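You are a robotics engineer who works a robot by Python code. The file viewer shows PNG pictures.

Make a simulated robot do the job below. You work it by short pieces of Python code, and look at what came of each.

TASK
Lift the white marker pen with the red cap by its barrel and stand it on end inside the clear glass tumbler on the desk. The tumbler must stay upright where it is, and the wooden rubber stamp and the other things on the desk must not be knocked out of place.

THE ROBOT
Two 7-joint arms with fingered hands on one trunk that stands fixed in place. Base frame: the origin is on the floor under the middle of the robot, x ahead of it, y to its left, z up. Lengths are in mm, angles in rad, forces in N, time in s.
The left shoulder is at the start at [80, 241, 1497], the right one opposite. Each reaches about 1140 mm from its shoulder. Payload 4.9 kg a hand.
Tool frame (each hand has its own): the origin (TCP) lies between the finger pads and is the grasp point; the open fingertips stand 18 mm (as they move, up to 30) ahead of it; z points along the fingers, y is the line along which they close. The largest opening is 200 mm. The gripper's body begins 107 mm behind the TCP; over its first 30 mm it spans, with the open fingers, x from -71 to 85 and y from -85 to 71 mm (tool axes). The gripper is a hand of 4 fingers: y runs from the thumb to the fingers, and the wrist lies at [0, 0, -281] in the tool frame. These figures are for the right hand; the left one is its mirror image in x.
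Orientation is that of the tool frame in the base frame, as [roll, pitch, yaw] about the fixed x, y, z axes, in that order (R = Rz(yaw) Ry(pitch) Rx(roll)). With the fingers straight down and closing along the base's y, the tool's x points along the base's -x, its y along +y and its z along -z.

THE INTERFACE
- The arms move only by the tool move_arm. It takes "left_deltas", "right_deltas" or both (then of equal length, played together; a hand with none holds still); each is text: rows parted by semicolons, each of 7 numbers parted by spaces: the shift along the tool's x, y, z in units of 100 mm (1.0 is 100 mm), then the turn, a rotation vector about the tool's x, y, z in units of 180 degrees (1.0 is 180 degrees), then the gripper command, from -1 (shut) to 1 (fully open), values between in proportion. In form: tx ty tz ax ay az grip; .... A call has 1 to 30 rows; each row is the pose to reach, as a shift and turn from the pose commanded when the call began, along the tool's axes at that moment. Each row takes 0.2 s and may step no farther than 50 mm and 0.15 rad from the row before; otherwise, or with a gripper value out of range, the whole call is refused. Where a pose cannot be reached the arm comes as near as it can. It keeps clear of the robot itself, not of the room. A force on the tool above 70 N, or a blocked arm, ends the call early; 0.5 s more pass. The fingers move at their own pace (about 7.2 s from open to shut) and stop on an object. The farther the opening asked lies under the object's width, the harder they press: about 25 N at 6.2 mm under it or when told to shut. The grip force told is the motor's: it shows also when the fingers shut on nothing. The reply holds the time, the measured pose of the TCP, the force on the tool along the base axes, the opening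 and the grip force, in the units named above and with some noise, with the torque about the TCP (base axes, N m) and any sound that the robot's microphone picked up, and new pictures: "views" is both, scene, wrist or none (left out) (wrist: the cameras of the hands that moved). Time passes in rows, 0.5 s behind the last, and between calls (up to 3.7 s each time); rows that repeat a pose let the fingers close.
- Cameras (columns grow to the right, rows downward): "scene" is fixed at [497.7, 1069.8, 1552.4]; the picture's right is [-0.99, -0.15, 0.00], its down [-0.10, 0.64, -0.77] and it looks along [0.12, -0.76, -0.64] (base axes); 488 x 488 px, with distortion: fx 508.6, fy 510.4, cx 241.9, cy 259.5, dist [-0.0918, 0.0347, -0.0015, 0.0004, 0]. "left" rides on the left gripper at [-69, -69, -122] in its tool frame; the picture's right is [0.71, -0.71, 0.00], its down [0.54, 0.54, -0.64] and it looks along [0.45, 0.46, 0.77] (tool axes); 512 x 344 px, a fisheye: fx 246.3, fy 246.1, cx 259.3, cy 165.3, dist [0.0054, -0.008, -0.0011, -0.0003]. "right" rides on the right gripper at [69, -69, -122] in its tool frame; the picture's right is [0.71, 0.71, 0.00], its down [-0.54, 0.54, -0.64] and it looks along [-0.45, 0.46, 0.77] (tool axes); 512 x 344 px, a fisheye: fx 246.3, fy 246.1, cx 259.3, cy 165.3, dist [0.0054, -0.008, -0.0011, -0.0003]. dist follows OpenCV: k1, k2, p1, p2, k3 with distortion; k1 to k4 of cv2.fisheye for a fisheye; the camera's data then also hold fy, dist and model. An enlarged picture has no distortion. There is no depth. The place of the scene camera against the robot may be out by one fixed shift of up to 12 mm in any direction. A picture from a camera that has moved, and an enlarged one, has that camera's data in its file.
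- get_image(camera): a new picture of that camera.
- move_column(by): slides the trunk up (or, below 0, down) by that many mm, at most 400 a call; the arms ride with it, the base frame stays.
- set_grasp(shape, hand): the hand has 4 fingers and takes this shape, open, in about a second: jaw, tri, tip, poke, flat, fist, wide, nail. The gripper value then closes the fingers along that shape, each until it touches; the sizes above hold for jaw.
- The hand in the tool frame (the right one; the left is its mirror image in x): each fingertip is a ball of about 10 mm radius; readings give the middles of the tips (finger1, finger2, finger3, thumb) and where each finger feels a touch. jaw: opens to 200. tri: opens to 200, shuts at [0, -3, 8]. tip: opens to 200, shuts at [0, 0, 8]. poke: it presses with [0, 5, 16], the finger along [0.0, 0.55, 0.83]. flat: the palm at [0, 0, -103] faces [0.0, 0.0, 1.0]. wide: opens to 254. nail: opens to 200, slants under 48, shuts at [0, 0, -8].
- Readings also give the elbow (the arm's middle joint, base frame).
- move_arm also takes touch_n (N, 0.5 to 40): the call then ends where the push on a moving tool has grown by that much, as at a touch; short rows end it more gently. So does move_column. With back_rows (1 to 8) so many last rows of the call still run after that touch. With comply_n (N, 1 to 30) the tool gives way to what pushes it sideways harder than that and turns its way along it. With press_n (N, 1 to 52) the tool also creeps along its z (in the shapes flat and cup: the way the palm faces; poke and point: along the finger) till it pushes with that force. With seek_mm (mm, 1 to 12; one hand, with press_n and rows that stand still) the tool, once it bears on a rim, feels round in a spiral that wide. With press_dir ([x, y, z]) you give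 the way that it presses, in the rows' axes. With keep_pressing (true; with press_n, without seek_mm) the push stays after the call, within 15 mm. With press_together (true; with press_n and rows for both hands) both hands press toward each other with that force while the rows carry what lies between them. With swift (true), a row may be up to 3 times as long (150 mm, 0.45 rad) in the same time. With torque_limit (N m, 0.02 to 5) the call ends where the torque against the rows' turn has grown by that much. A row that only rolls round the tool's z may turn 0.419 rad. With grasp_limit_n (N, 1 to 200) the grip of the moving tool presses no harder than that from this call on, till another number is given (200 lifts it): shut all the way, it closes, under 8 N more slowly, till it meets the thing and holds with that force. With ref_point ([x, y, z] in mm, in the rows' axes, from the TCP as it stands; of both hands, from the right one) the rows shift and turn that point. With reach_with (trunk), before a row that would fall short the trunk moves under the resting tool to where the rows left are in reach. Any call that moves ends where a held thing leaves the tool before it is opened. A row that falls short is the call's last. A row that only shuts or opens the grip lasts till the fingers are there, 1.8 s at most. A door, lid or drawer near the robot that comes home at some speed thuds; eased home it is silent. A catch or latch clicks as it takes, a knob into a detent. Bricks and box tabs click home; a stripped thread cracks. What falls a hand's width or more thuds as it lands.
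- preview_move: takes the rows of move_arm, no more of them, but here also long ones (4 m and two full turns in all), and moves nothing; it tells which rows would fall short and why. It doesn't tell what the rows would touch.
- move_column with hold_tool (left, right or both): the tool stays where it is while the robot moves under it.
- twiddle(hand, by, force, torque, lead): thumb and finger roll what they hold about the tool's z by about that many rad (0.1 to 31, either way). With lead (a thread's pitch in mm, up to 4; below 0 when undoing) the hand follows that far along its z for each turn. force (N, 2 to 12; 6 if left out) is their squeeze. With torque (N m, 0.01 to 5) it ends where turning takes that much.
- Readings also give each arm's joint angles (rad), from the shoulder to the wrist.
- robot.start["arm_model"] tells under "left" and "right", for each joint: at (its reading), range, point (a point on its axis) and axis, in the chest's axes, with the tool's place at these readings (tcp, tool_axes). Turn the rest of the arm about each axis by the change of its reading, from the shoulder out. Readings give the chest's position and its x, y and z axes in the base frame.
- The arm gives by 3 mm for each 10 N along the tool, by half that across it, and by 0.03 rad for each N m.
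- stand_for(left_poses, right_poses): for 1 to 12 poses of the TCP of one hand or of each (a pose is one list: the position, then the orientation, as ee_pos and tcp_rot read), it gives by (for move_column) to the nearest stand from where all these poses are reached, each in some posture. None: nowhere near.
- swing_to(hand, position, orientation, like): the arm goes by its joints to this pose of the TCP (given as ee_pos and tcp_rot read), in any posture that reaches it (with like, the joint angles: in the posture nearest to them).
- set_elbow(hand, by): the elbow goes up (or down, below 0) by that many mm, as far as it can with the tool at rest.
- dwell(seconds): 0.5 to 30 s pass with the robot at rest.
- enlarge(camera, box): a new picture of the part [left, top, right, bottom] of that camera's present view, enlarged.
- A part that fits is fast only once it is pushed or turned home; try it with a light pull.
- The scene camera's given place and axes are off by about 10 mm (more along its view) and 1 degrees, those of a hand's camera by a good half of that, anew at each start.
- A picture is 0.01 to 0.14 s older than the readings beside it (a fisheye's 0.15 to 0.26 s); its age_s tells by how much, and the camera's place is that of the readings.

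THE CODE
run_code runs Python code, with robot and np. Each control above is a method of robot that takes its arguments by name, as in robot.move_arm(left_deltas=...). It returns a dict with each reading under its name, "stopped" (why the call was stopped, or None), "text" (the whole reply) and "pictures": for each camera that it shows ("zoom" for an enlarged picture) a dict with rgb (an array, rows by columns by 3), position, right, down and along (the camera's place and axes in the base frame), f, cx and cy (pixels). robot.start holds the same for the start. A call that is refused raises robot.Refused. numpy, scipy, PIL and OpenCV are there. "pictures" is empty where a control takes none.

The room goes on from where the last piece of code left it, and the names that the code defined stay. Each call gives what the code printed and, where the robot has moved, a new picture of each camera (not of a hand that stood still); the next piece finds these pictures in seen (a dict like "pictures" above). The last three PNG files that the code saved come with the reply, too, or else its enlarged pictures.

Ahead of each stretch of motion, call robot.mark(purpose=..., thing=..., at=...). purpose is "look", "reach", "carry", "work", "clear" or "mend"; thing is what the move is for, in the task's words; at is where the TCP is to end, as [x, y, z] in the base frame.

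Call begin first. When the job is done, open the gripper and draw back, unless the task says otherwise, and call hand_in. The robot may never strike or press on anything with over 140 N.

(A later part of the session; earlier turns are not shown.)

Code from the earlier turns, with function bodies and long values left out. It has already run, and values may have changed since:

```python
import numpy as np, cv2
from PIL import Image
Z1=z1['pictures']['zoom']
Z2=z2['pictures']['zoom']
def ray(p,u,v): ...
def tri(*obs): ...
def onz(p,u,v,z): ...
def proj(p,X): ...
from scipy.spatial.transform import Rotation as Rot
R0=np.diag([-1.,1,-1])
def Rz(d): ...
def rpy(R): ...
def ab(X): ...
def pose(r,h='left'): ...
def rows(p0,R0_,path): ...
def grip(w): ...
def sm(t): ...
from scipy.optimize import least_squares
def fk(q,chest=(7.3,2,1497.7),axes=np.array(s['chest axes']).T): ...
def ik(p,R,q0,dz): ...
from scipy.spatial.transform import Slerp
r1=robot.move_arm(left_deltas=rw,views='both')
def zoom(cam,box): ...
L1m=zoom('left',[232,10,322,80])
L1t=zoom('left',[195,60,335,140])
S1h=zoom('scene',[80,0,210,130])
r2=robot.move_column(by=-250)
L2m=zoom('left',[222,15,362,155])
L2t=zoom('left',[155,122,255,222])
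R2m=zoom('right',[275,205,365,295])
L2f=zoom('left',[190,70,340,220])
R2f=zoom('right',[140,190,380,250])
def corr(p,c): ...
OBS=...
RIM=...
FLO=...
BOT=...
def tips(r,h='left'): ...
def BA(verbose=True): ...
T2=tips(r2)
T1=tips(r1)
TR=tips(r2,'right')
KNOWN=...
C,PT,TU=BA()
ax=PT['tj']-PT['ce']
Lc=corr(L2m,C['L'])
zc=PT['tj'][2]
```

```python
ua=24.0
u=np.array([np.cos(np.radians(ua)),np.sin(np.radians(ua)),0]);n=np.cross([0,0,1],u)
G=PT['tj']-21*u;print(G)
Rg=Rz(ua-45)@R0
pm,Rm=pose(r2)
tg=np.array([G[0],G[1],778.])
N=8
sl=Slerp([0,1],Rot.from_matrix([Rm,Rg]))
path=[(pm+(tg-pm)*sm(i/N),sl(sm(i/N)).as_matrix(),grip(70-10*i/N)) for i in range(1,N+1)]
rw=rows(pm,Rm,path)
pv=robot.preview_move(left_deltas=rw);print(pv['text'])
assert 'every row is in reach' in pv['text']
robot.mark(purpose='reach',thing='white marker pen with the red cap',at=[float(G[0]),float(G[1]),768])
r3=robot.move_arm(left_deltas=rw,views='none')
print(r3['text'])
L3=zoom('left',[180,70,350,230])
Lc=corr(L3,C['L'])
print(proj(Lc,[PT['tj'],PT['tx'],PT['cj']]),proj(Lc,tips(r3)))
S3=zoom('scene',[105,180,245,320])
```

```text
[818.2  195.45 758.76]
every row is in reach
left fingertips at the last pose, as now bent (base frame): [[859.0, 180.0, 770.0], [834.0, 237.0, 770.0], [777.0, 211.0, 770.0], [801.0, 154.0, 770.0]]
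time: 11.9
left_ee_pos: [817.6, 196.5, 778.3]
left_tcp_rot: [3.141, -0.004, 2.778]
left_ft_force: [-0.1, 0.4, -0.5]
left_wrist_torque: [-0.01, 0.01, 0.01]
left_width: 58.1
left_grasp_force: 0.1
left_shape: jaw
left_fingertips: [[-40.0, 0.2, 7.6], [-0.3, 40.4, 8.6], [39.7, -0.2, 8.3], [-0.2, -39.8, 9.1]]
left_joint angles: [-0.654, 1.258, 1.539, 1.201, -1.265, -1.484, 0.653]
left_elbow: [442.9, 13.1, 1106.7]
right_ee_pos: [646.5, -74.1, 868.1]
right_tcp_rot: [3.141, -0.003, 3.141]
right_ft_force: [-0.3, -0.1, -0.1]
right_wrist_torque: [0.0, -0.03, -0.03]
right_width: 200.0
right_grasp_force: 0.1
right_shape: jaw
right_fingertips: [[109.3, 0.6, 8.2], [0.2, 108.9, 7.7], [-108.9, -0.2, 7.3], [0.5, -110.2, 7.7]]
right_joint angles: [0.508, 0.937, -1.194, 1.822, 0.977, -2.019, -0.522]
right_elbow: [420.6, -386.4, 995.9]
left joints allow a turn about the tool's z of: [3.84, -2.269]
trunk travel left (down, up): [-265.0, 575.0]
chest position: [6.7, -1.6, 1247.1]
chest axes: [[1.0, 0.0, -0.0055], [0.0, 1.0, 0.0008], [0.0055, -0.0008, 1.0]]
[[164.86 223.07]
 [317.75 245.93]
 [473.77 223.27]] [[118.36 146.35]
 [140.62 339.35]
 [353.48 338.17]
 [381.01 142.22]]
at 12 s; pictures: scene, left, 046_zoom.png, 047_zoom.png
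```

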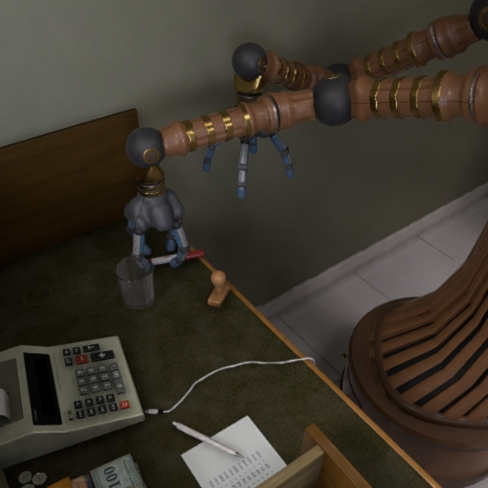

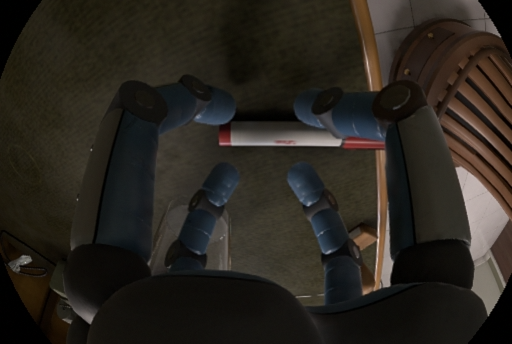

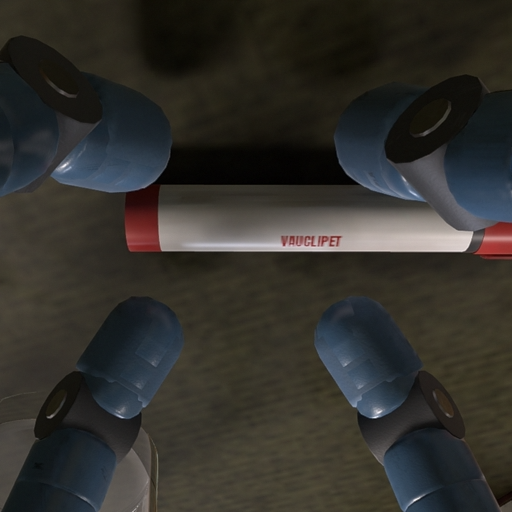

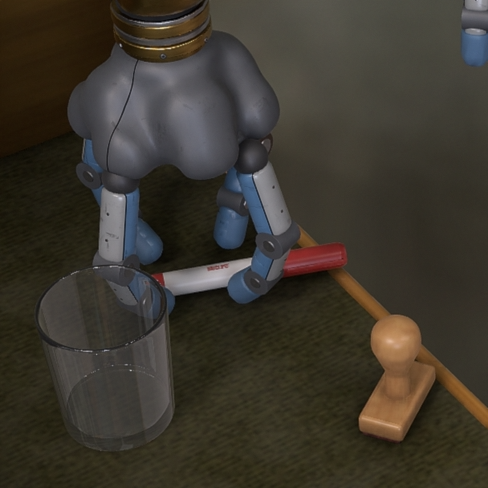

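```python
pm,Rm=pose(r3)
d=1.5*u-1.7*n
path=[(pm+d+[0,0,-dz],Rm,grip(60)) for dz in (4,7,9,10.5,12)]
r4=robot.move_arm(left_deltas=rows(pm,Rm,path),touch_n=2.5,views='none')
def show(r):
    print('stopped',r['stopped'])
    print('\n'.join(l for l in r['text'].split('\n') if not l.startswith(('right','trunk','chest'))))
show(r4)
L4=zoom('left',[180,70,350,230])
```

```text
stopped stopped in row 5 (left hand): the force on the tool changed by as much as was asked; the commanded pose now lies on the row's line, as far along as the tool got
time: 13.4
left_ee_pos: [819.7, 195.9, 769.3]
left_tcp_rot: [3.141, -0.003, 2.778]
left_ft_force: [0.6, 0.0, 0.1]
left_wrist_torque: [0.03, 0.03, -0.02]
left_width: 58.0
left_grasp_force: 0.1
left_shape: jaw
left_fingertips: [[-40.0, 0.2, 7.6], [-0.3, 40.4, 8.6], [39.7, -0.2, 8.3], [-0.2, -39.8, 9.1]]
left_joint angles: [-0.649, 1.248, 1.541, 1.185, -1.257, -1.475, 0.661]
left_elbow: [442.6, 18.6, 1108.2]
left joints allow a turn about the tool's z of: [3.84, -2.269]
stopped in row 5 (left hand): the force on the tool changed by as much as was asked; the commanded pose now lies on the row's line, as far along as the tool got
at 13 s; pictures: scene, left, 050_zoom.png
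```

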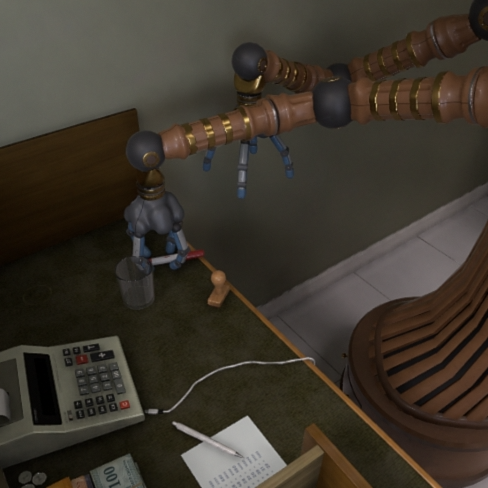

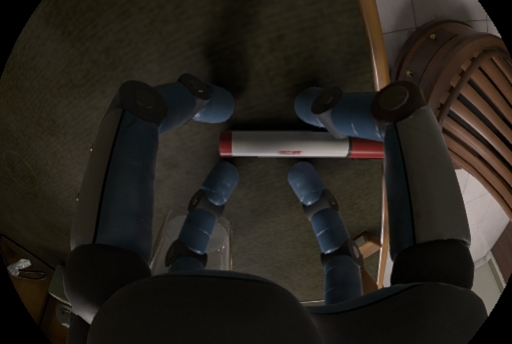

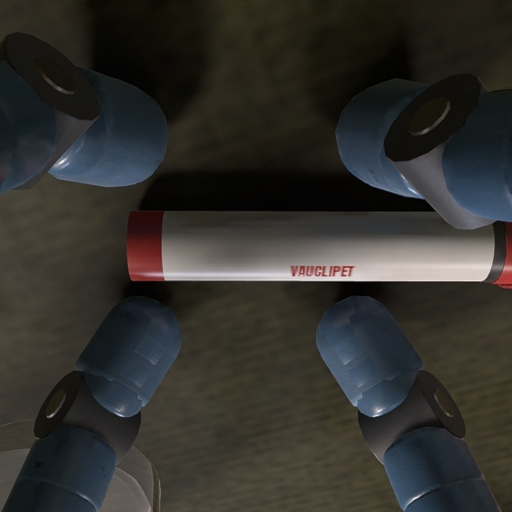

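```python
r5=robot.move_arm(left_deltas='0 0 0 0 0 0 -1',grasp_limit_n=10,views='none')
show(r5)
L5=zoom('left',[180,70,350,230])
```

```text
stopped None
time: 15.9
left_ee_pos: [819.4, 194.1, 770.7]
left_tcp_rot: [3.141, -0.003, 2.778]
left_ft_force: [-0.7, 0.7, 2.3]
left_mean force: [-0.15, 0.18, 0.77]
left_wrist_torque: [-0.02, 0.01, -0.03]
left_width: 23.5
left_grasp_force: 9.6
left_shape: jaw
left_fingertips: [[-18.8, -2.2, 6.2], [2.3, 19.0, 6.5], [19.1, 2.7, 6.6], [0.2, -19.4, 7.0]]
left_touch: [[-13.1, 4.0, 7.9], [-2.7, 14.4, 8.5], [15.5, -1.7, 8.9], [4.9, -13.5, 9.7]]
left_joint angles: [-0.649, 1.248, 1.539, 1.183, -1.258, -1.475, 0.663]
left_elbow: [442.6, 18.6, 1108.2]
left joints allow a turn about the tool's z of: [3.84, -2.269]
at 16 s; pictures: scene, left, 053_zoom.png
```

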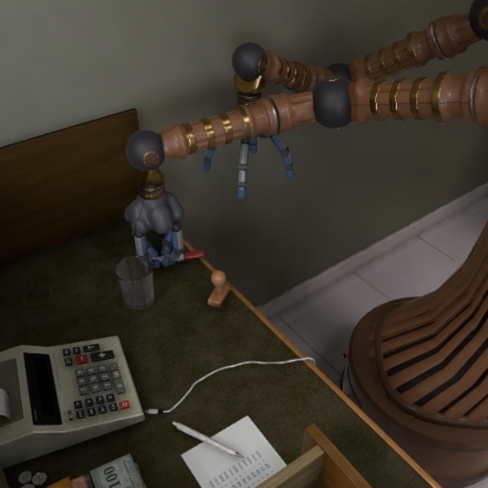

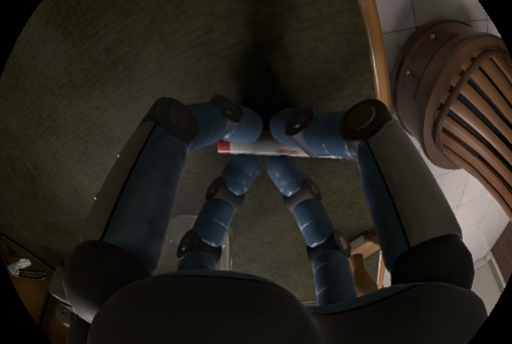

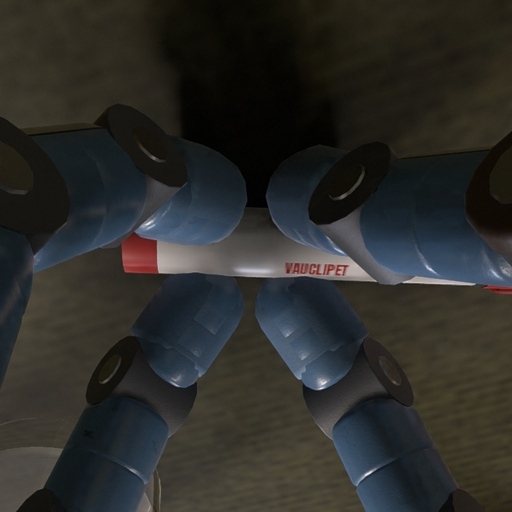

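```python
pm,Rm=pose(r5)
robot.mark(purpose='carry',thing='white marker pen with the red cap',at=[824,326,880])
N=7
path=[(pm+[0,0,95*sm(i/N)],Rm,-1) for i in range(1,N+1)]
r6=robot.move_arm(left_deltas=rows(pm,Rm,path),views='none')
show(r6)
L6=zoom('left',[200,60,380,240])
S6=zoom('scene',[105,170,245,310])
R6=zoom('right',[265,165,355,255])
```

```text
stopped None
time: 17.8
left_ee_pos: [820.1, 195.5, 864.3]
left_tcp_rot: [3.14, 0.002, 2.777]
left_ft_force: [0.5, -0.5, -0.9]
left_wrist_torque: [0.0, -0.01, -0.01]
left_width: 24.1
left_grasp_force: 10.1
left_shape: jaw
left_fingertips: [[-17.0, -0.3, 5.9], [2.0, 19.6, 7.0], [19.1, 2.7, 6.6], [0.2, -19.4, 7.0]]
left_touch: [[-12.2, 3.8, 9.2], [-3.4, 14.3, 9.2], [14.4, -2.0, 8.9], [5.3, -13.8, 8.5]]
left_joint angles: [-0.674, 1.342, 1.475, 1.278, -1.319, -1.588, 0.616]
left_elbow: [448.0, 0.2, 1148.5]
left joints allow a turn about the tool's z of: [3.84, -2.269]
at 18 s; pictures: scene, left, 056_zoom.png, 057_zoom.png, 058_zoom.png
```

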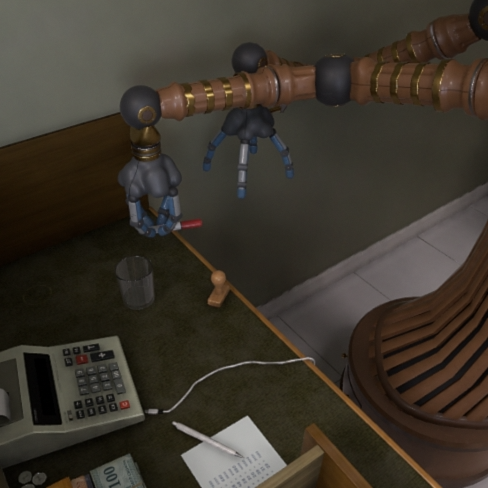

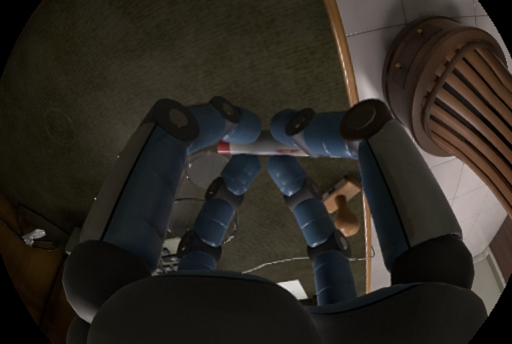

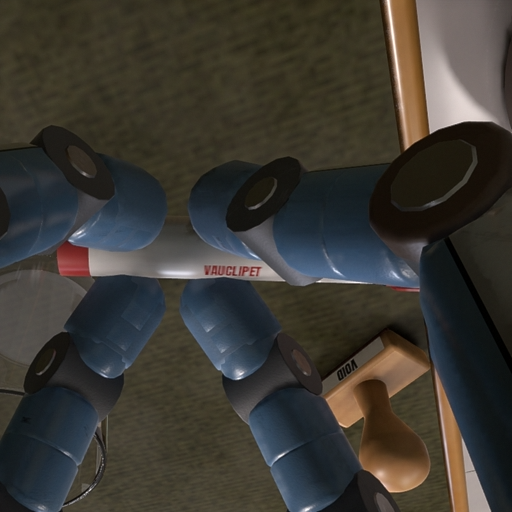

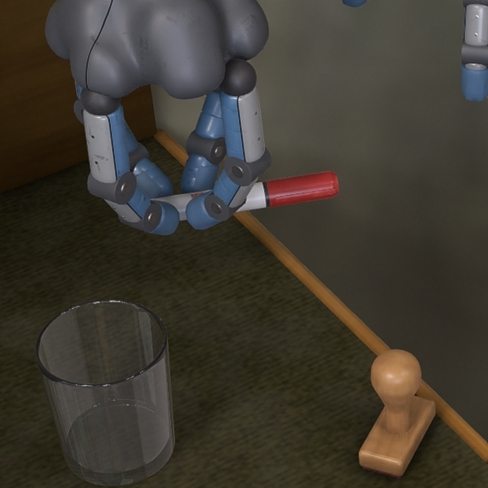

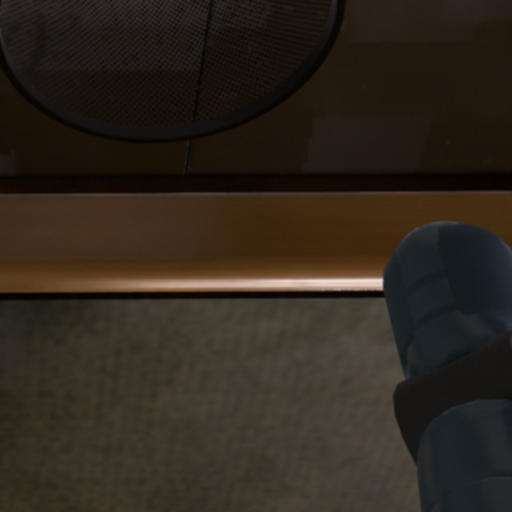

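```python
R6full=robot.get_image(camera='right')['pictures']['right']
print(proj(corr(R6full,C['R']),[PT['ce']+[0,0,95],PT['tj']+[0,0,95]]))
R6=zoom('right',[265,235,355,325])
pm,Rm=pose(r6)
S6c=corr(S6,C['S']);L6c=corr(L6,C['L']);L5c=corr(L5,C['L'])
B=np.array([u,n,[0,0,1]])
def hf(X,p=pm): return B@(X-p)
X,e=tri((L6c,233,272),(S6c,205,193));print('text',hf(X),e)
for zz in (-9,-11.5,-14):
    print(zz,'tj',hf(onz(L6c,90,247,pm[2]+zz)),'cj S',hf(onz(S6c,264,195,pm[2]+zz)),'ce S',hf(onz(S6c,338,184,pm[2]+zz)))
X,e=tri((L6c,300,362),(S6c,220,206));print('f3 dip?',hf(X),e)
X,e=tri((L6c,272,382),(S6c,226,203));print('f3 dip c',hf(X),e)
X,e=tri((L6c,75,378),(S6c,143,213));print('f2 dip c',hf(X),e)
L6full=corr(seen['left'],C['L'])
X,e=tri((L6full,329,249),(S6c,246,168));print('f3 pip c',hf(X),e)
X,e=tri((L6full,200,248),(S6c,112,184));print('f2 pip c',hf(X),e)
```

```text
[[341.22 272.14]
 [297.24 302.81]]
text [-16.46   2.16  -3.57] [1.9, 1.9]
-9 tj [22.87 -2.14 -9.  ] cj S [-56.27   6.69  -9.  ] ce S [-106.08    7.41   -9.  ]
-11.5 tj [ 23.2   -0.46 -11.5 ] cj S [-56.7    3.36 -11.5 ] ce S [-106.68    4.08  -11.5 ]
-14 tj [ 23.53   1.23 -14.  ] cj S [-57.13   0.03 -14.  ] ce S [-107.29    0.76  -14.  ]
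f3 dip? [-29.38  26.55   4.13] [4.8, 4.8]
f3 dip c [-27.46  31.5    7.83] [0.9, 0.9]
f2 dip c [25.99 28.81  8.7 ] [1.6, 1.6]
f3 pip c [-41.41  45.38  42.92] [0.2, 0.2]
f2 pip c [41.33 41.48 43.71] [0.3, 0.3]
at 18 s; pictures: 061_zoom.png
```

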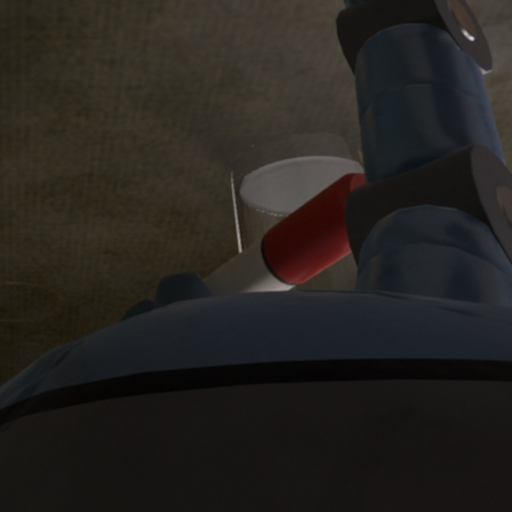

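```python
R6c=corr(R6,C['R'])
cj,e=tri((R6c,279,261.5),(S6c,264,195));print('cj',hf(cj),e)
tj=onz(L6c,90,247,pm[2]-11.5)
a_t=Rm.T@(tj-cj);print(np.linalg.norm(a_t));a_t/=np.linalg.norm(a_t);print('axis',B@Rm@a_t)
ce_t=Rm.T@(tj-pm)-128*a_t
psi=-30
h=np.array([np.cos(np.radians(psi)),np.sin(np.radians(psi)),0]);nl=np.cross([0,0,1],h)
def align(R,a):
    v=R@a;w=np.cross(v,[0,0,1]);return Rot.from_rotvec(w/np.linalg.norm(w)*np.arcsin(np.linalg.norm(w))).as_matrix()@R
Rp=align(Rz(psi-ua)@Rot.from_rotvec(-n*np.pi/2).as_matrix()@Rm,a_t)
TC=np.array([TU[0],TU[1],0])
foot=TC-15*h+[0,0,866]
Pover=foot-Rp@ce_t;print('Pover',Pover,rpy(Rp))
N=24
sl=Slerp([0,1],Rot.from_matrix([Rm,Rp]))
path=[]
q=np.array(r6['left_joint angles'])
for i in range(1,N+1):
    t=sm(i/N)
    c1=pm+[0,10,100];c2=Pover+[0,-40,25]
    p=(1-t)**3*pm+3*t*(1-t)**2*c1+3*t*t*(1-t)*c2+t**3*Pover
    R=sl(t).as_matrix();path.append((p,R,-1))
    q,e,pp=ik(p,R,q,-250)
    if i%2==0: print(i,p.round(),'cap',(p+R@ce_t).round(),'cam',(p+R@[-69,-69,-122]).round(),'wr',pp[5].round(),'el',pp[3].round(),q[4:])
rw=rows(pm,Rm,path)
print(robot.preview_move(left_deltas=rw)['text'])
```

```text
cj [-55.69   2.31 -10.69] [1.7, 1.7]
78.93653338013247
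axis [ 1.   -0.04 -0.01]
Pover [811.22 333.15 970.68] [np.float64(1.5519538007076428), np.float64(0.8223187692756095), np.float64(1.0333767604623467)]
2 [820. 196. 870.] cap [723. 159. 857.] cam [854. 107. 994.] wr [ 811.  197. 1151.] el [ 446.   -1. 1150.] [-1.3  -1.57  0.6 ]
4 [820. 199. 885.] cap [723. 165. 864.] cam [ 840.  109. 1012.] wr [ 786.  202. 1164.] el [ 434.  -18. 1151.] [-1.25 -1.54  0.5 ]
6 [820. 205. 906.] cap [724. 177. 872.] cam [ 817.  116. 1035.] wr [ 749.  214. 1178.] el [ 420.  -37. 1150.] [-1.14 -1.5   0.35]
8 [819. 217. 928.] cap [728. 194. 879.] cam [ 789.  130. 1055.] wr [ 705.  235. 1184.] el [ 406.  -50. 1145.] [-0.98 -1.47  0.16]
10 [817. 233. 949.] cap [736. 217. 883.] cam [ 757.  152. 1068.] wr [ 659.  266. 1178.] el [ 399.  -54. 1133.] [-0.76 -1.47 -0.04]
12 [816. 253. 964.] cap [748. 243. 884.] cam [ 726.  180. 1070.] wr [ 619.  305. 1158.] el [ 400.  -45. 1115.] [-0.51 -1.51 -0.25]
14 [814. 274. 974.] cap [763. 268. 882.] cam [ 699.  212. 1060.] wr [ 588.  347. 1124.] el [ 408.  -26. 1095.] [-0.23 -1.59 -0.42]
16 [813. 295. 979.] cap [780. 290. 879.] cam [ 679.  243. 1041.] wr [ 569.  388. 1083.] el [ 419.    1. 1076.] [ 0.02 -1.67 -0.58]
18 [812. 311. 978.] cap [796. 308. 874.] cam [ 666.  271. 1018.] wr [ 562.  424. 1040.] el [ 430.   31. 1060.] [ 0.22 -1.75 -0.7 ]
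20 [811. 324. 975.] cap [809. 319. 870.] cam [660. 292. 996.] wr [ 563.  451. 1002.] el [ 439.   58. 1048.] [ 0.37 -1.82 -0.79]
22 [811. 331. 972.] cap [818. 326. 867.] cam [657. 305. 979.] wr [566. 468. 977.] el [ 443.   77. 1040.] [ 0.46 -1.86 -0.85]
24 [811. 333. 971.] cap [821. 328. 866.] cam [657. 310. 973.] wr [568. 473. 967.] el [ 445.   84. 1037.] [ 0.48 -1.88 -0.87]
every row is in reach
left fingertips at the last pose, as now bent (base frame): [[809.0, 319.0, 983.0], [824.0, 343.0, 982.0], [824.0, 343.0, 958.0], [810.0, 317.0, 957.0]]
at 18 s; pictures: scene
```

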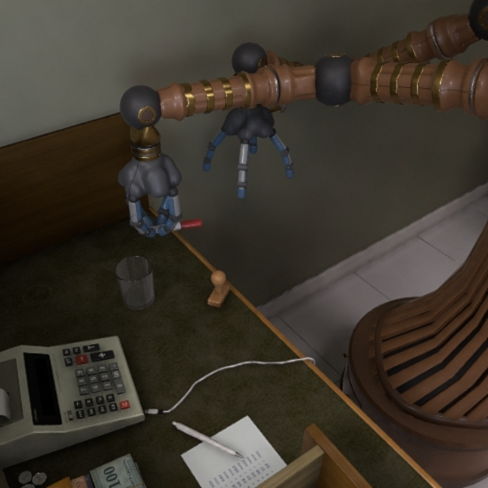

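```python
robot.mark(purpose='carry',thing='white marker pen with the red cap',at=[810,334,881])
r7=robot.move_arm(left_deltas=rw,views='none')
show(r7)
S7=zoom('scene',[70,170,220,320])
L7=zoom('left',[190,10,470,290])
R7=robot.get_image(camera='right')['pictures']['right']
```

```text
stopped None
time: 23.6
left_ee_pos: [810.9, 332.6, 970.2]
left_tcp_rot: [1.552, 0.822, 1.034]
left_ft_force: [0.1, -0.4, -0.5]
left_wrist_torque: [0.01, -0.01, 0.02]
left_width: 24.1
left_grasp_force: 10.0
left_shape: jaw
left_fingertips: [[-17.0, -0.3, 5.9], [2.0, 19.6, 7.0], [19.1, 2.7, 6.6], [0.2, -19.4, 7.0]]
left_touch: [[-13.4, 4.1, 8.6], [-3.5, 14.2, 8.9], [15.2, -2.4, 7.8], [4.9, -14.1, 9.4]]
left_joint angles: [-0.511, 1.115, 1.824, 1.789, 0.482, -1.892, -0.876]
left_elbow: [446.5, 81.4, 1041.3]
left joints allow a turn about the tool's z of: [2.618, -4.712]
at 24 s; pictures: scene, left, 065_zoom.png, 066_zoom.png
```

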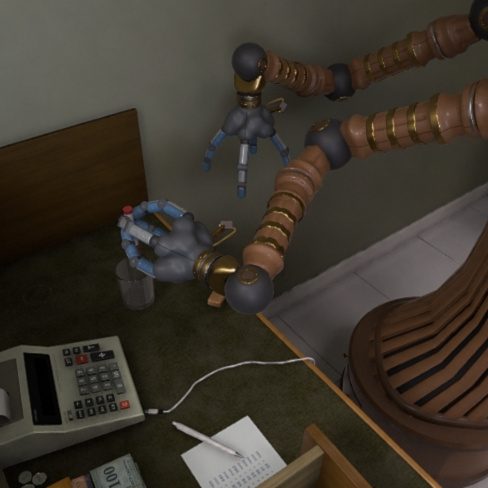

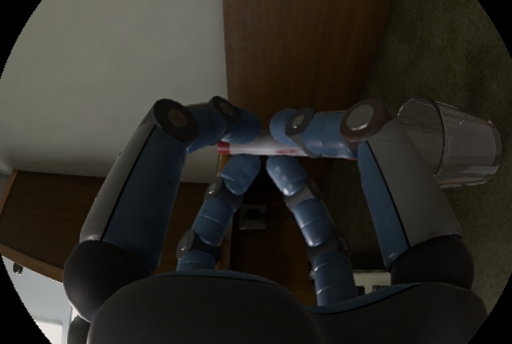

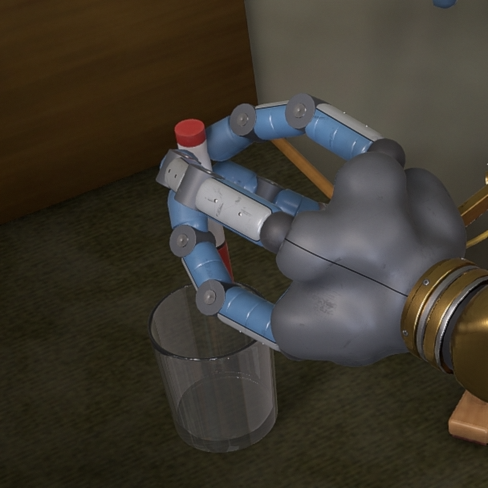

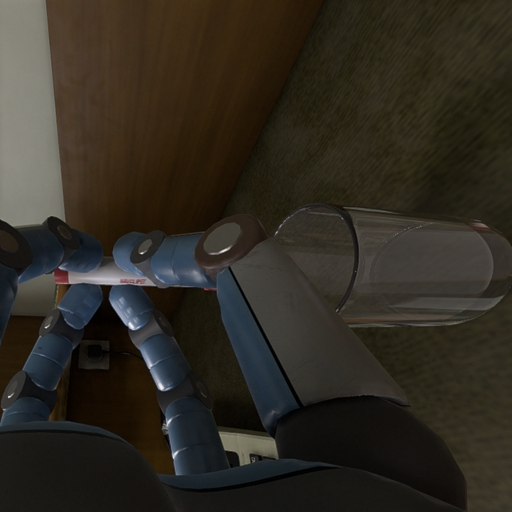

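```python
def overlay(p,c,r,name,held=True):
    pc=corr(p,C[c]);im=(255*(p['rgb']/255.)**0.7).astype(np.uint8);im=cv2.resize(im,None,fx=2,fy=2,interpolation=cv2.INTER_CUBIC)
    th=np.linspace(0,2*np.pi,40)
    def dots(X,col):
        for w in proj(pc,X): cv2.circle(im,(int(2*w[0]+.5),int(2*w[1]+.5)),1,col,-1)
    for z,rr in ((TU[2],TU[3]),(TU[4],TU[5])): dots(np.c_[TU[0]+rr*np.cos(th),TU[1]+rr*np.sin(th),z+0*th],(0,255,0))
    if held:
        P,R=pose(r);a=R@a_t;e1=np.cross(a,[1,0,0]);e1/=np.linalg.norm(e1);e2=np.cross(a,e1)
        for L in (0,50,128,136): dots(P+R@ce_t+a*L+9*(np.outer(np.cos(th),e1)+np.outer(np.sin(th),e2)),(255,255,0))
    Image.fromarray(im).save(name)
overlay(S7,'S',r7,'oS.png');overlay(L7,'L',r7,'oL.png')
```

```text
at 24 s; pictures: oS.png, oL.png
```

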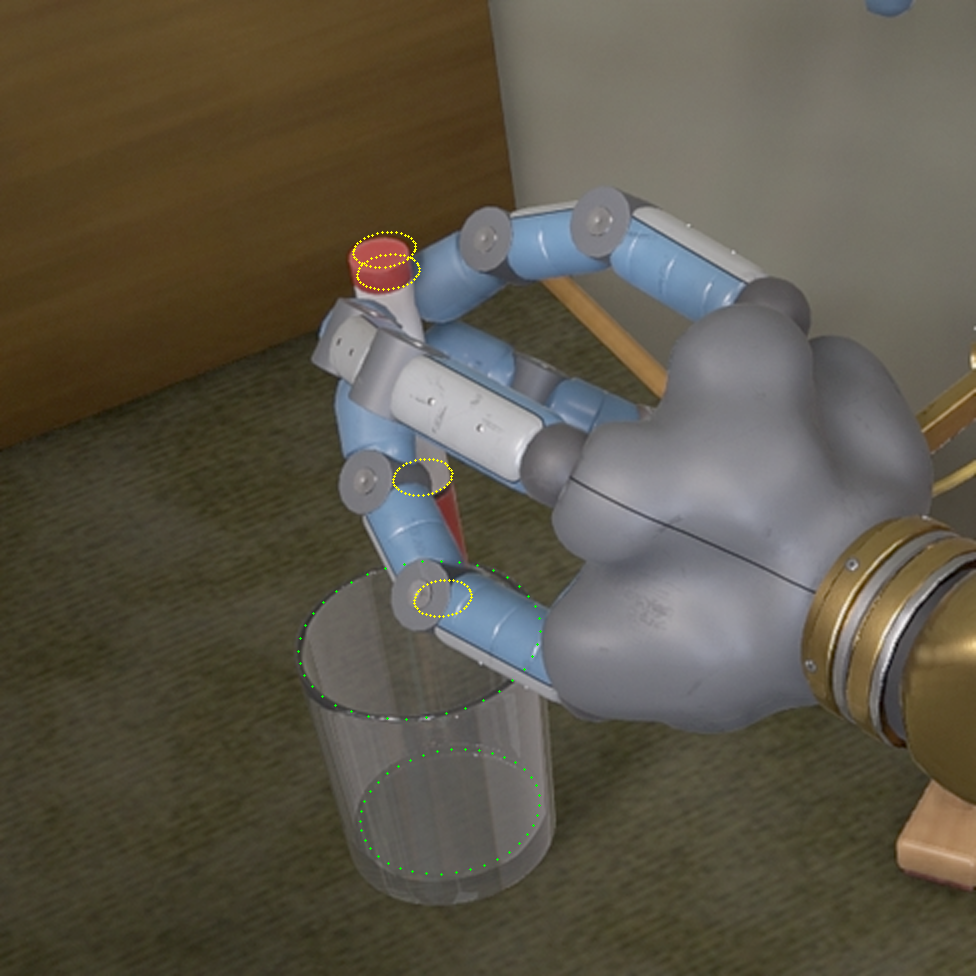

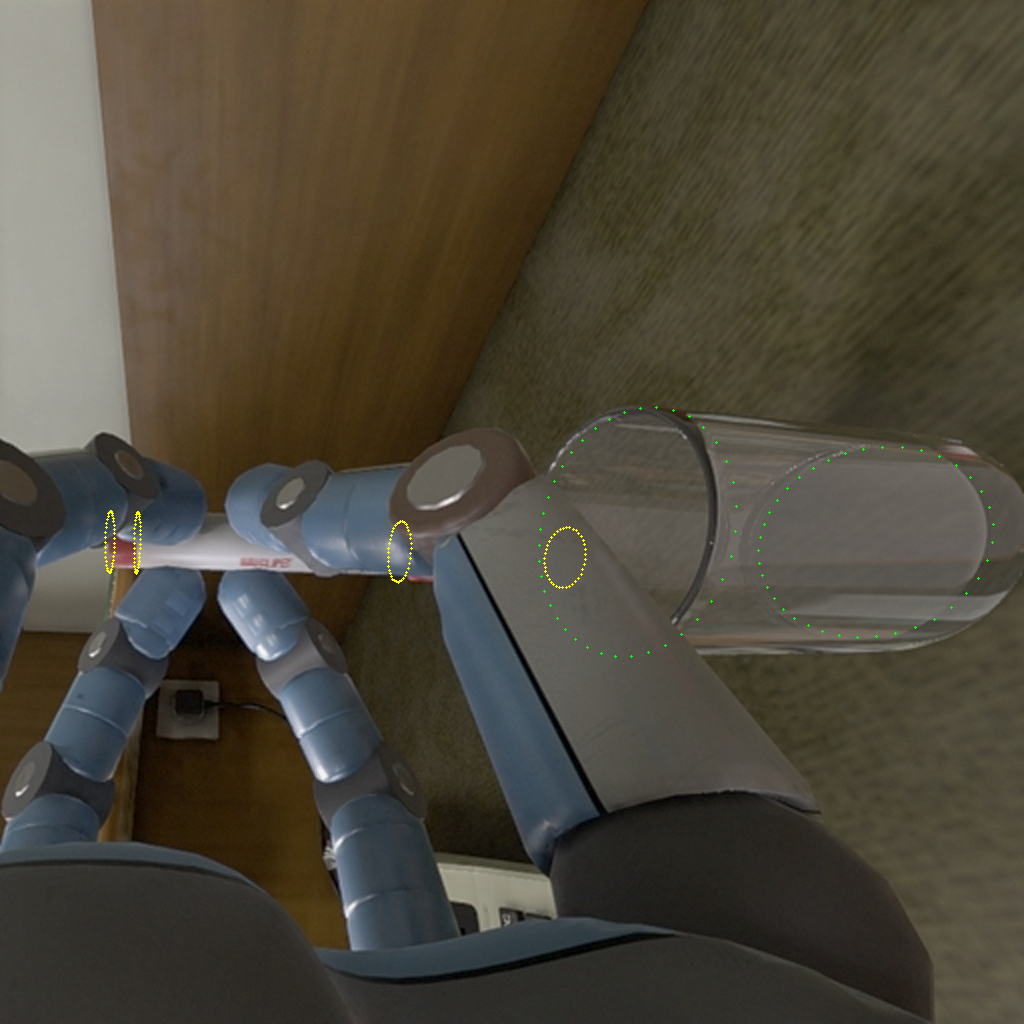

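```python
RIM.append(('L',L7,[(357,250),(356,272),(350,292),(340,308),(352,225),(340,208),(320,204),(300,209),(282,223)]))
FLO.append(('L',L7,[(492,260),(487,240),(472,226),(482,292),(465,308),(400,230),(382,244)]))
OBS['tj']+=[('L',L3,160,218),('L',L4,164,246)];OBS['tx']+=[('L',L3,311,241),('L',L4,322,272)]
OBS['te']+=[('L',L3,128,218),('L',L4,130,246)]
Cold,TUold=C,TU
C,PT,TU=BA()
overlay(S7,'S',r7,'oS.png');overlay(L7,'L',r7,'oL.png')
```

```text
rms 0.7919251969326709
{'L': array([-2.45,  5.95,  0.29,  0.8 ,  0.09,  0.36]), 'R': array([-1.5 ,  3.66,  4.2 ,  0.02, -0.1 ,  0.84]), 'S': array([-2.49,  2.73, -6.6 , -0.64,  0.67,  0.11])}
tj [838.56 203.28 759.73] [0.54 0.71 0.85]
cj [767.11 171.5  760.75] [0.67 0.74 0.86]
ce [721.32 152.36 759.64] [0.73 0.88 0.94]
te [846.02 207.03 758.96] [0.56 1.12 1.8 ]
tx [803.01 189.86 767.32] [0.57 0.65 0.75]
kn [659.37 289.35 811.63] [0.99 1.28 1.33]
tumbler [835.26 319.41 842.09  38.95 762.07  30.82 750.31  33.97] [0.69 0.71 0.49 0.22 0.63 0.24 1.08 0.66]
at 24 s; pictures: oS.png, oL.png
```

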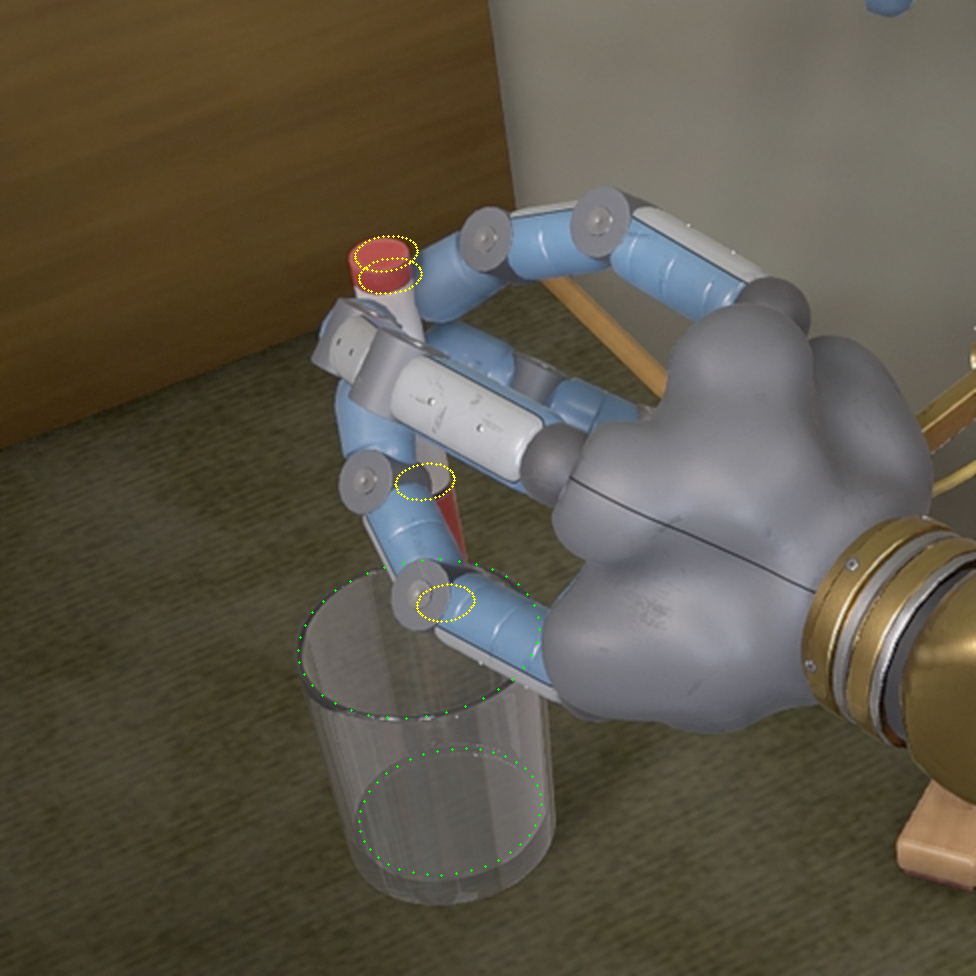

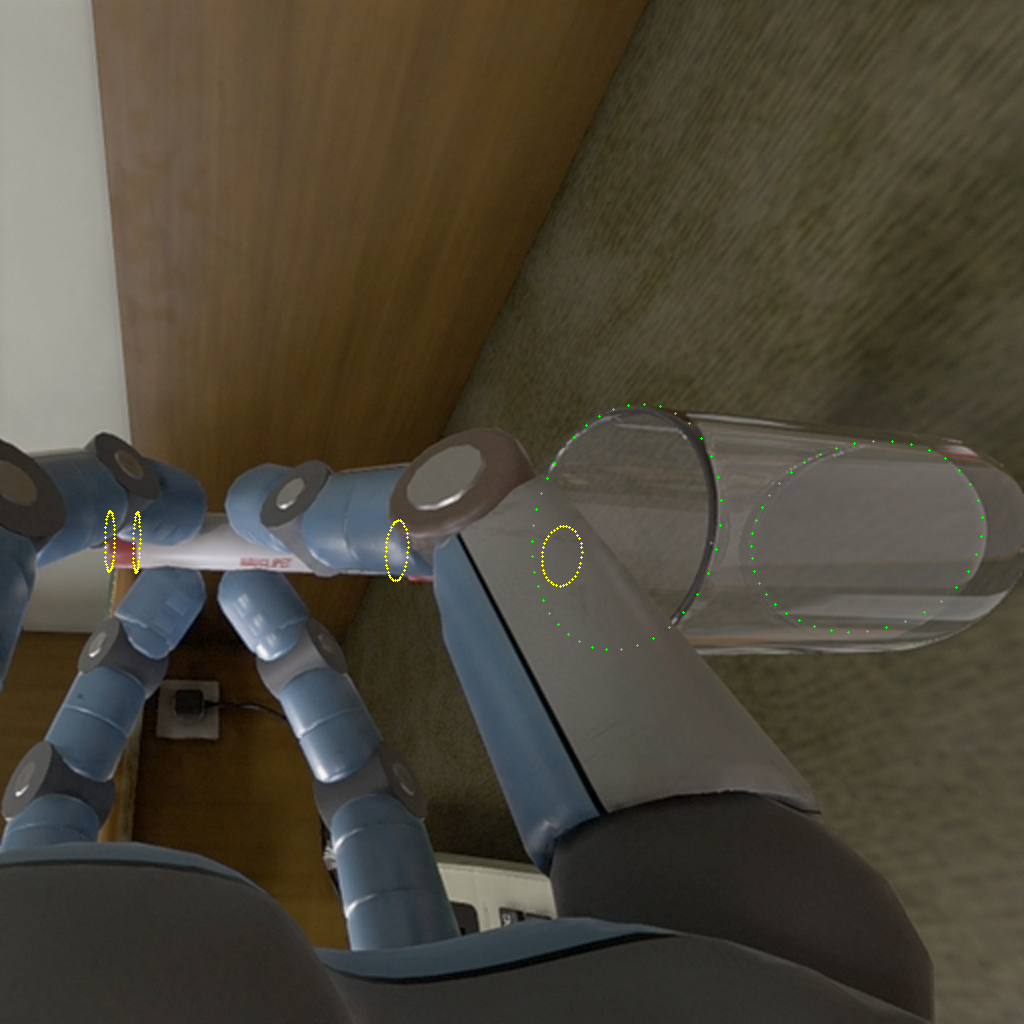

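```python
pm,Rm=pose(r7)
Rt=Rot.from_euler('y',-0.8,degrees=True).as_matrix()@Rm
TC=np.array([TU[0],TU[1],0])
tg=TC-15*h-Rt@ce_t;tg[2]=886;print(tg)
N=10
sl=Slerp([0,1],Rot.from_matrix([Rm,Rt]))
path=[(pm+(tg-pm)*sm(i/N),sl(sm(i/N)).as_matrix(),-1) for i in range(1,N+1)]
robot.mark(purpose='carry',thing='white marker pen with the red cap',at=[float(v) for v in tg])
r8=robot.move_arm(left_deltas=rows(pm,Rm,path),touch_n=3,views='none')
show(r8)
S8=zoom('scene',[85,205,205,325])
L8=zoom('left',[215,45,445,275])
R8=zoom('right',[295,245,355,305])
overlay(S8,'S',r8,'oS.png');overlay(L8,'L',r8,'oL.png');overlay(R8,'R',r8,'oR.png')
```

```text
[810.86 332.2  886.  ]
stopped None
time: 27.7
left_ee_pos: [810.9, 331.5, 884.9]
left_tcp_rot: [1.542, 0.817, 1.024]
left_ft_force: [-0.6, 0.6, -0.4]
left_wrist_torque: [-0.03, 0.01, 0.0]
left_width: 24.1
left_grasp_force: 10.0
left_shape: jaw
left_fingertips: [[-17.0, -0.3, 5.9], [2.0, 19.6, 7.0], [19.1, 2.7, 6.6], [0.2, -19.4, 7.0]]
left_touch: [[-12.8, 3.8, 8.7], [-2.9, 13.6, 9.1], [15.2, -1.8, 7.8], [4.8, -14.2, 8.7]]
left_joint angles: [-0.522, 0.934, 1.82, 1.635, 0.654, -1.778, -0.915]
left_elbow: [405.7, 101.3, 973.0]
left joints allow a turn about the tool's z of: [2.443, -4.712]
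at 28 s; pictures: scene, left, oS.png, oL.png, oR.png
```

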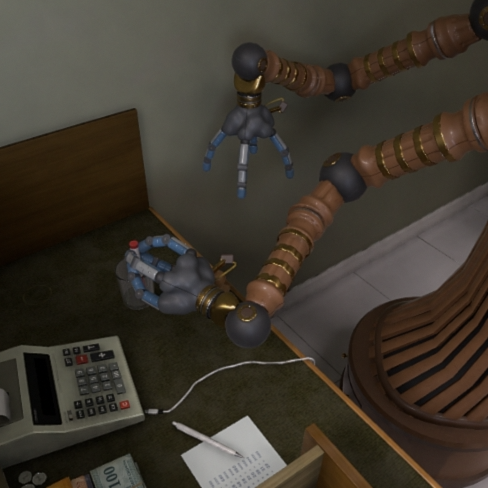

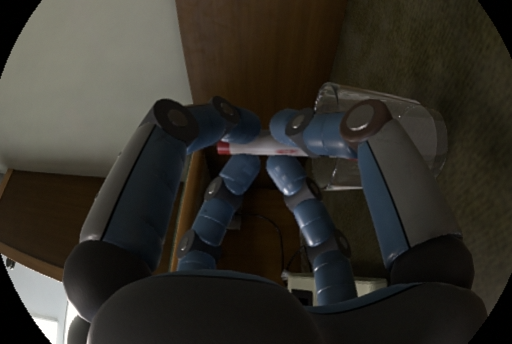

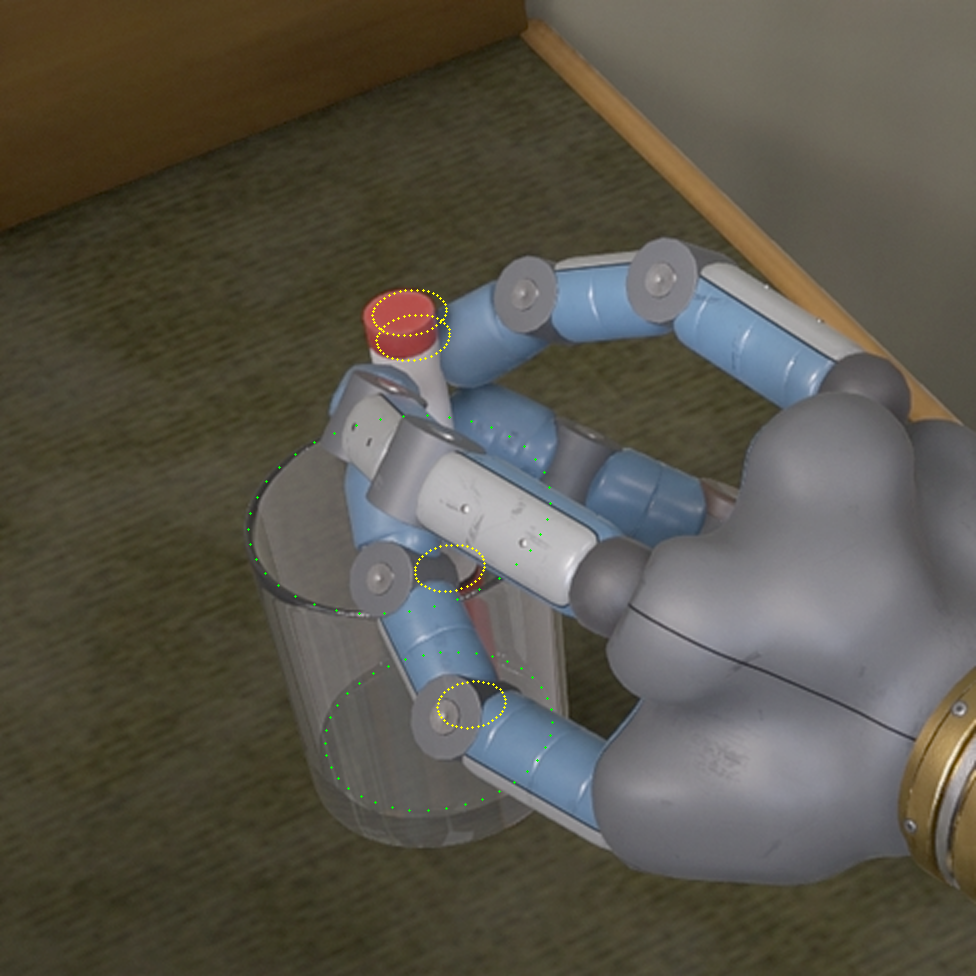

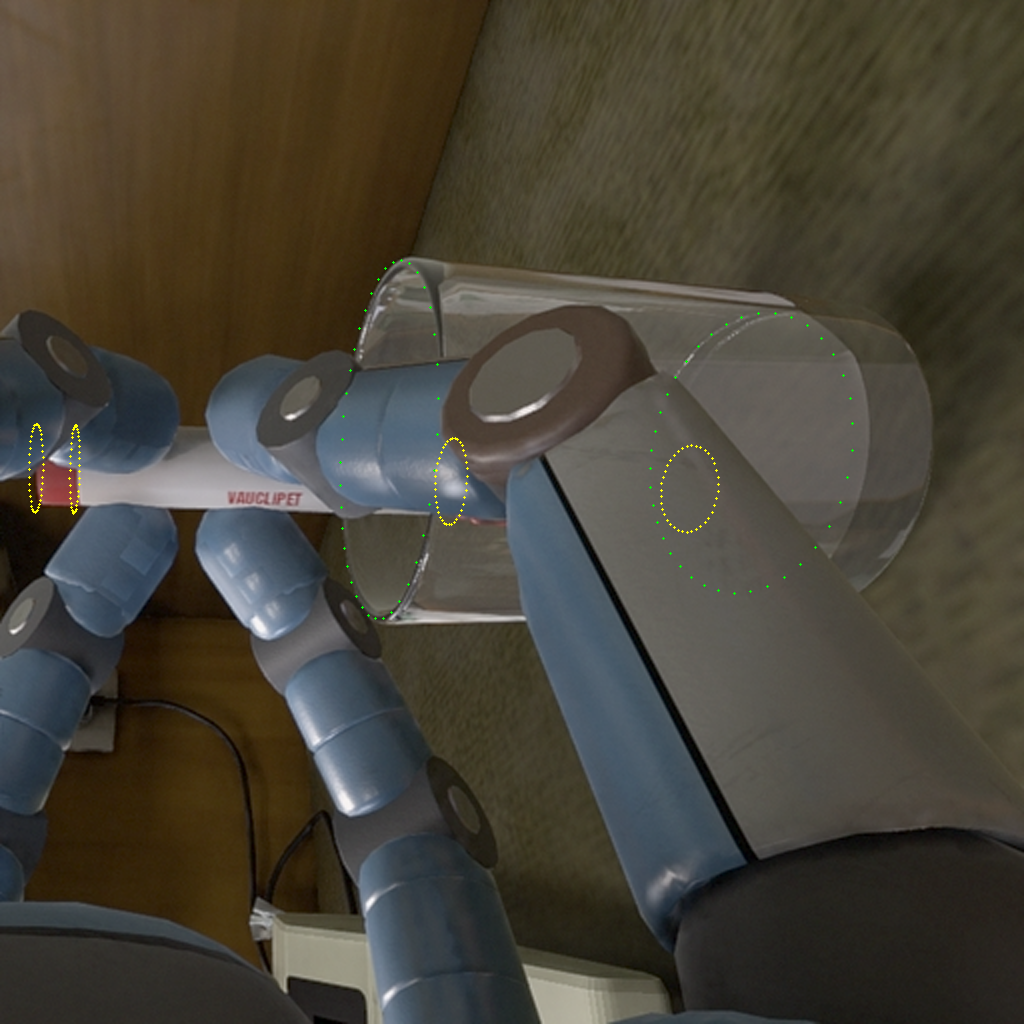

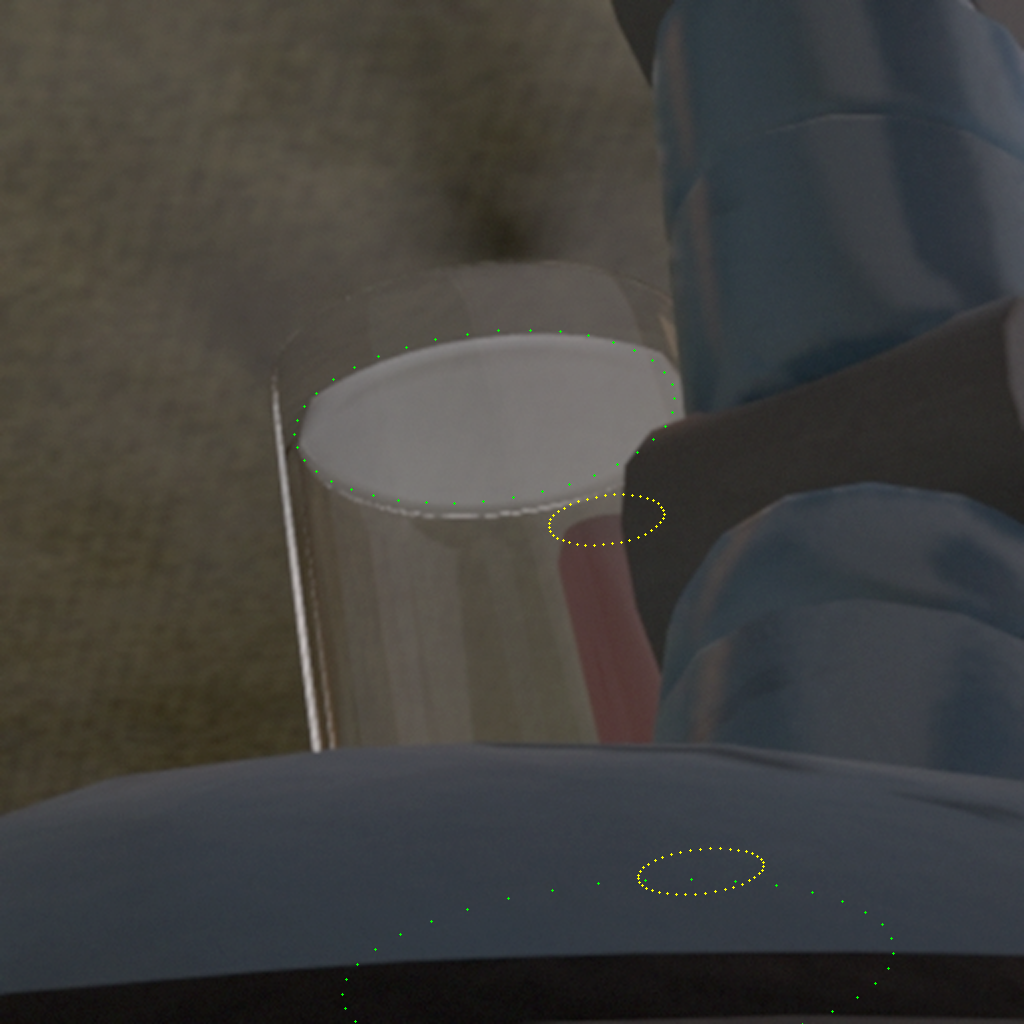

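```python
pm,Rm=pose(r8)
robot.mark(purpose='clear',thing='white marker pen with the red cap',at=[float(v) for v in pm])
r9=robot.move_arm(left_deltas='0 0 0 0 0 0 %.3f'%grip(40),views='none')
show(r9)
S9=zoom('scene',[85,205,205,325])
L9=zoom('left',[215,45,445,275])
R9=zoom('right',[295,245,355,305])
overlay(S9,'S',r9,'oS.png',False);overlay(L9,'L',r9,'oL.png',False);overlay(R9,'R',r9,'oR.png',False)
```

```text
stopped None
time: 29.2
left_ee_pos: [810.9, 331.5, 885.2]
left_tcp_rot: [1.542, 0.817, 1.024]
left_ft_force: [-0.1, 0.0, 0.5]
left_mean force: [-0.11, -0.18, -0.23]
left_wrist_torque: [0.03, 0.0, 0.04]
left_width: 39.2
left_grasp_force: 0.0
left_shape: jaw
left_fingertips: [[-29.9, -0.1, 7.8], [1.1, 28.7, 8.2], [30.1, 1.2, 7.5], [0.0, -29.9, 8.0]]
left_touch: [-, -, [52.1, -8.5, -3.8], -]
left_joint angles: [-0.522, 0.934, 1.819, 1.637, 0.653, -1.778, -0.915]
left_elbow: [405.7, 101.3, 973.0]
left joints allow a turn about the tool's z of: [2.443, -4.712]
at 29 s; pictures: scene, left, oS.png, oL.png, oR.png
```

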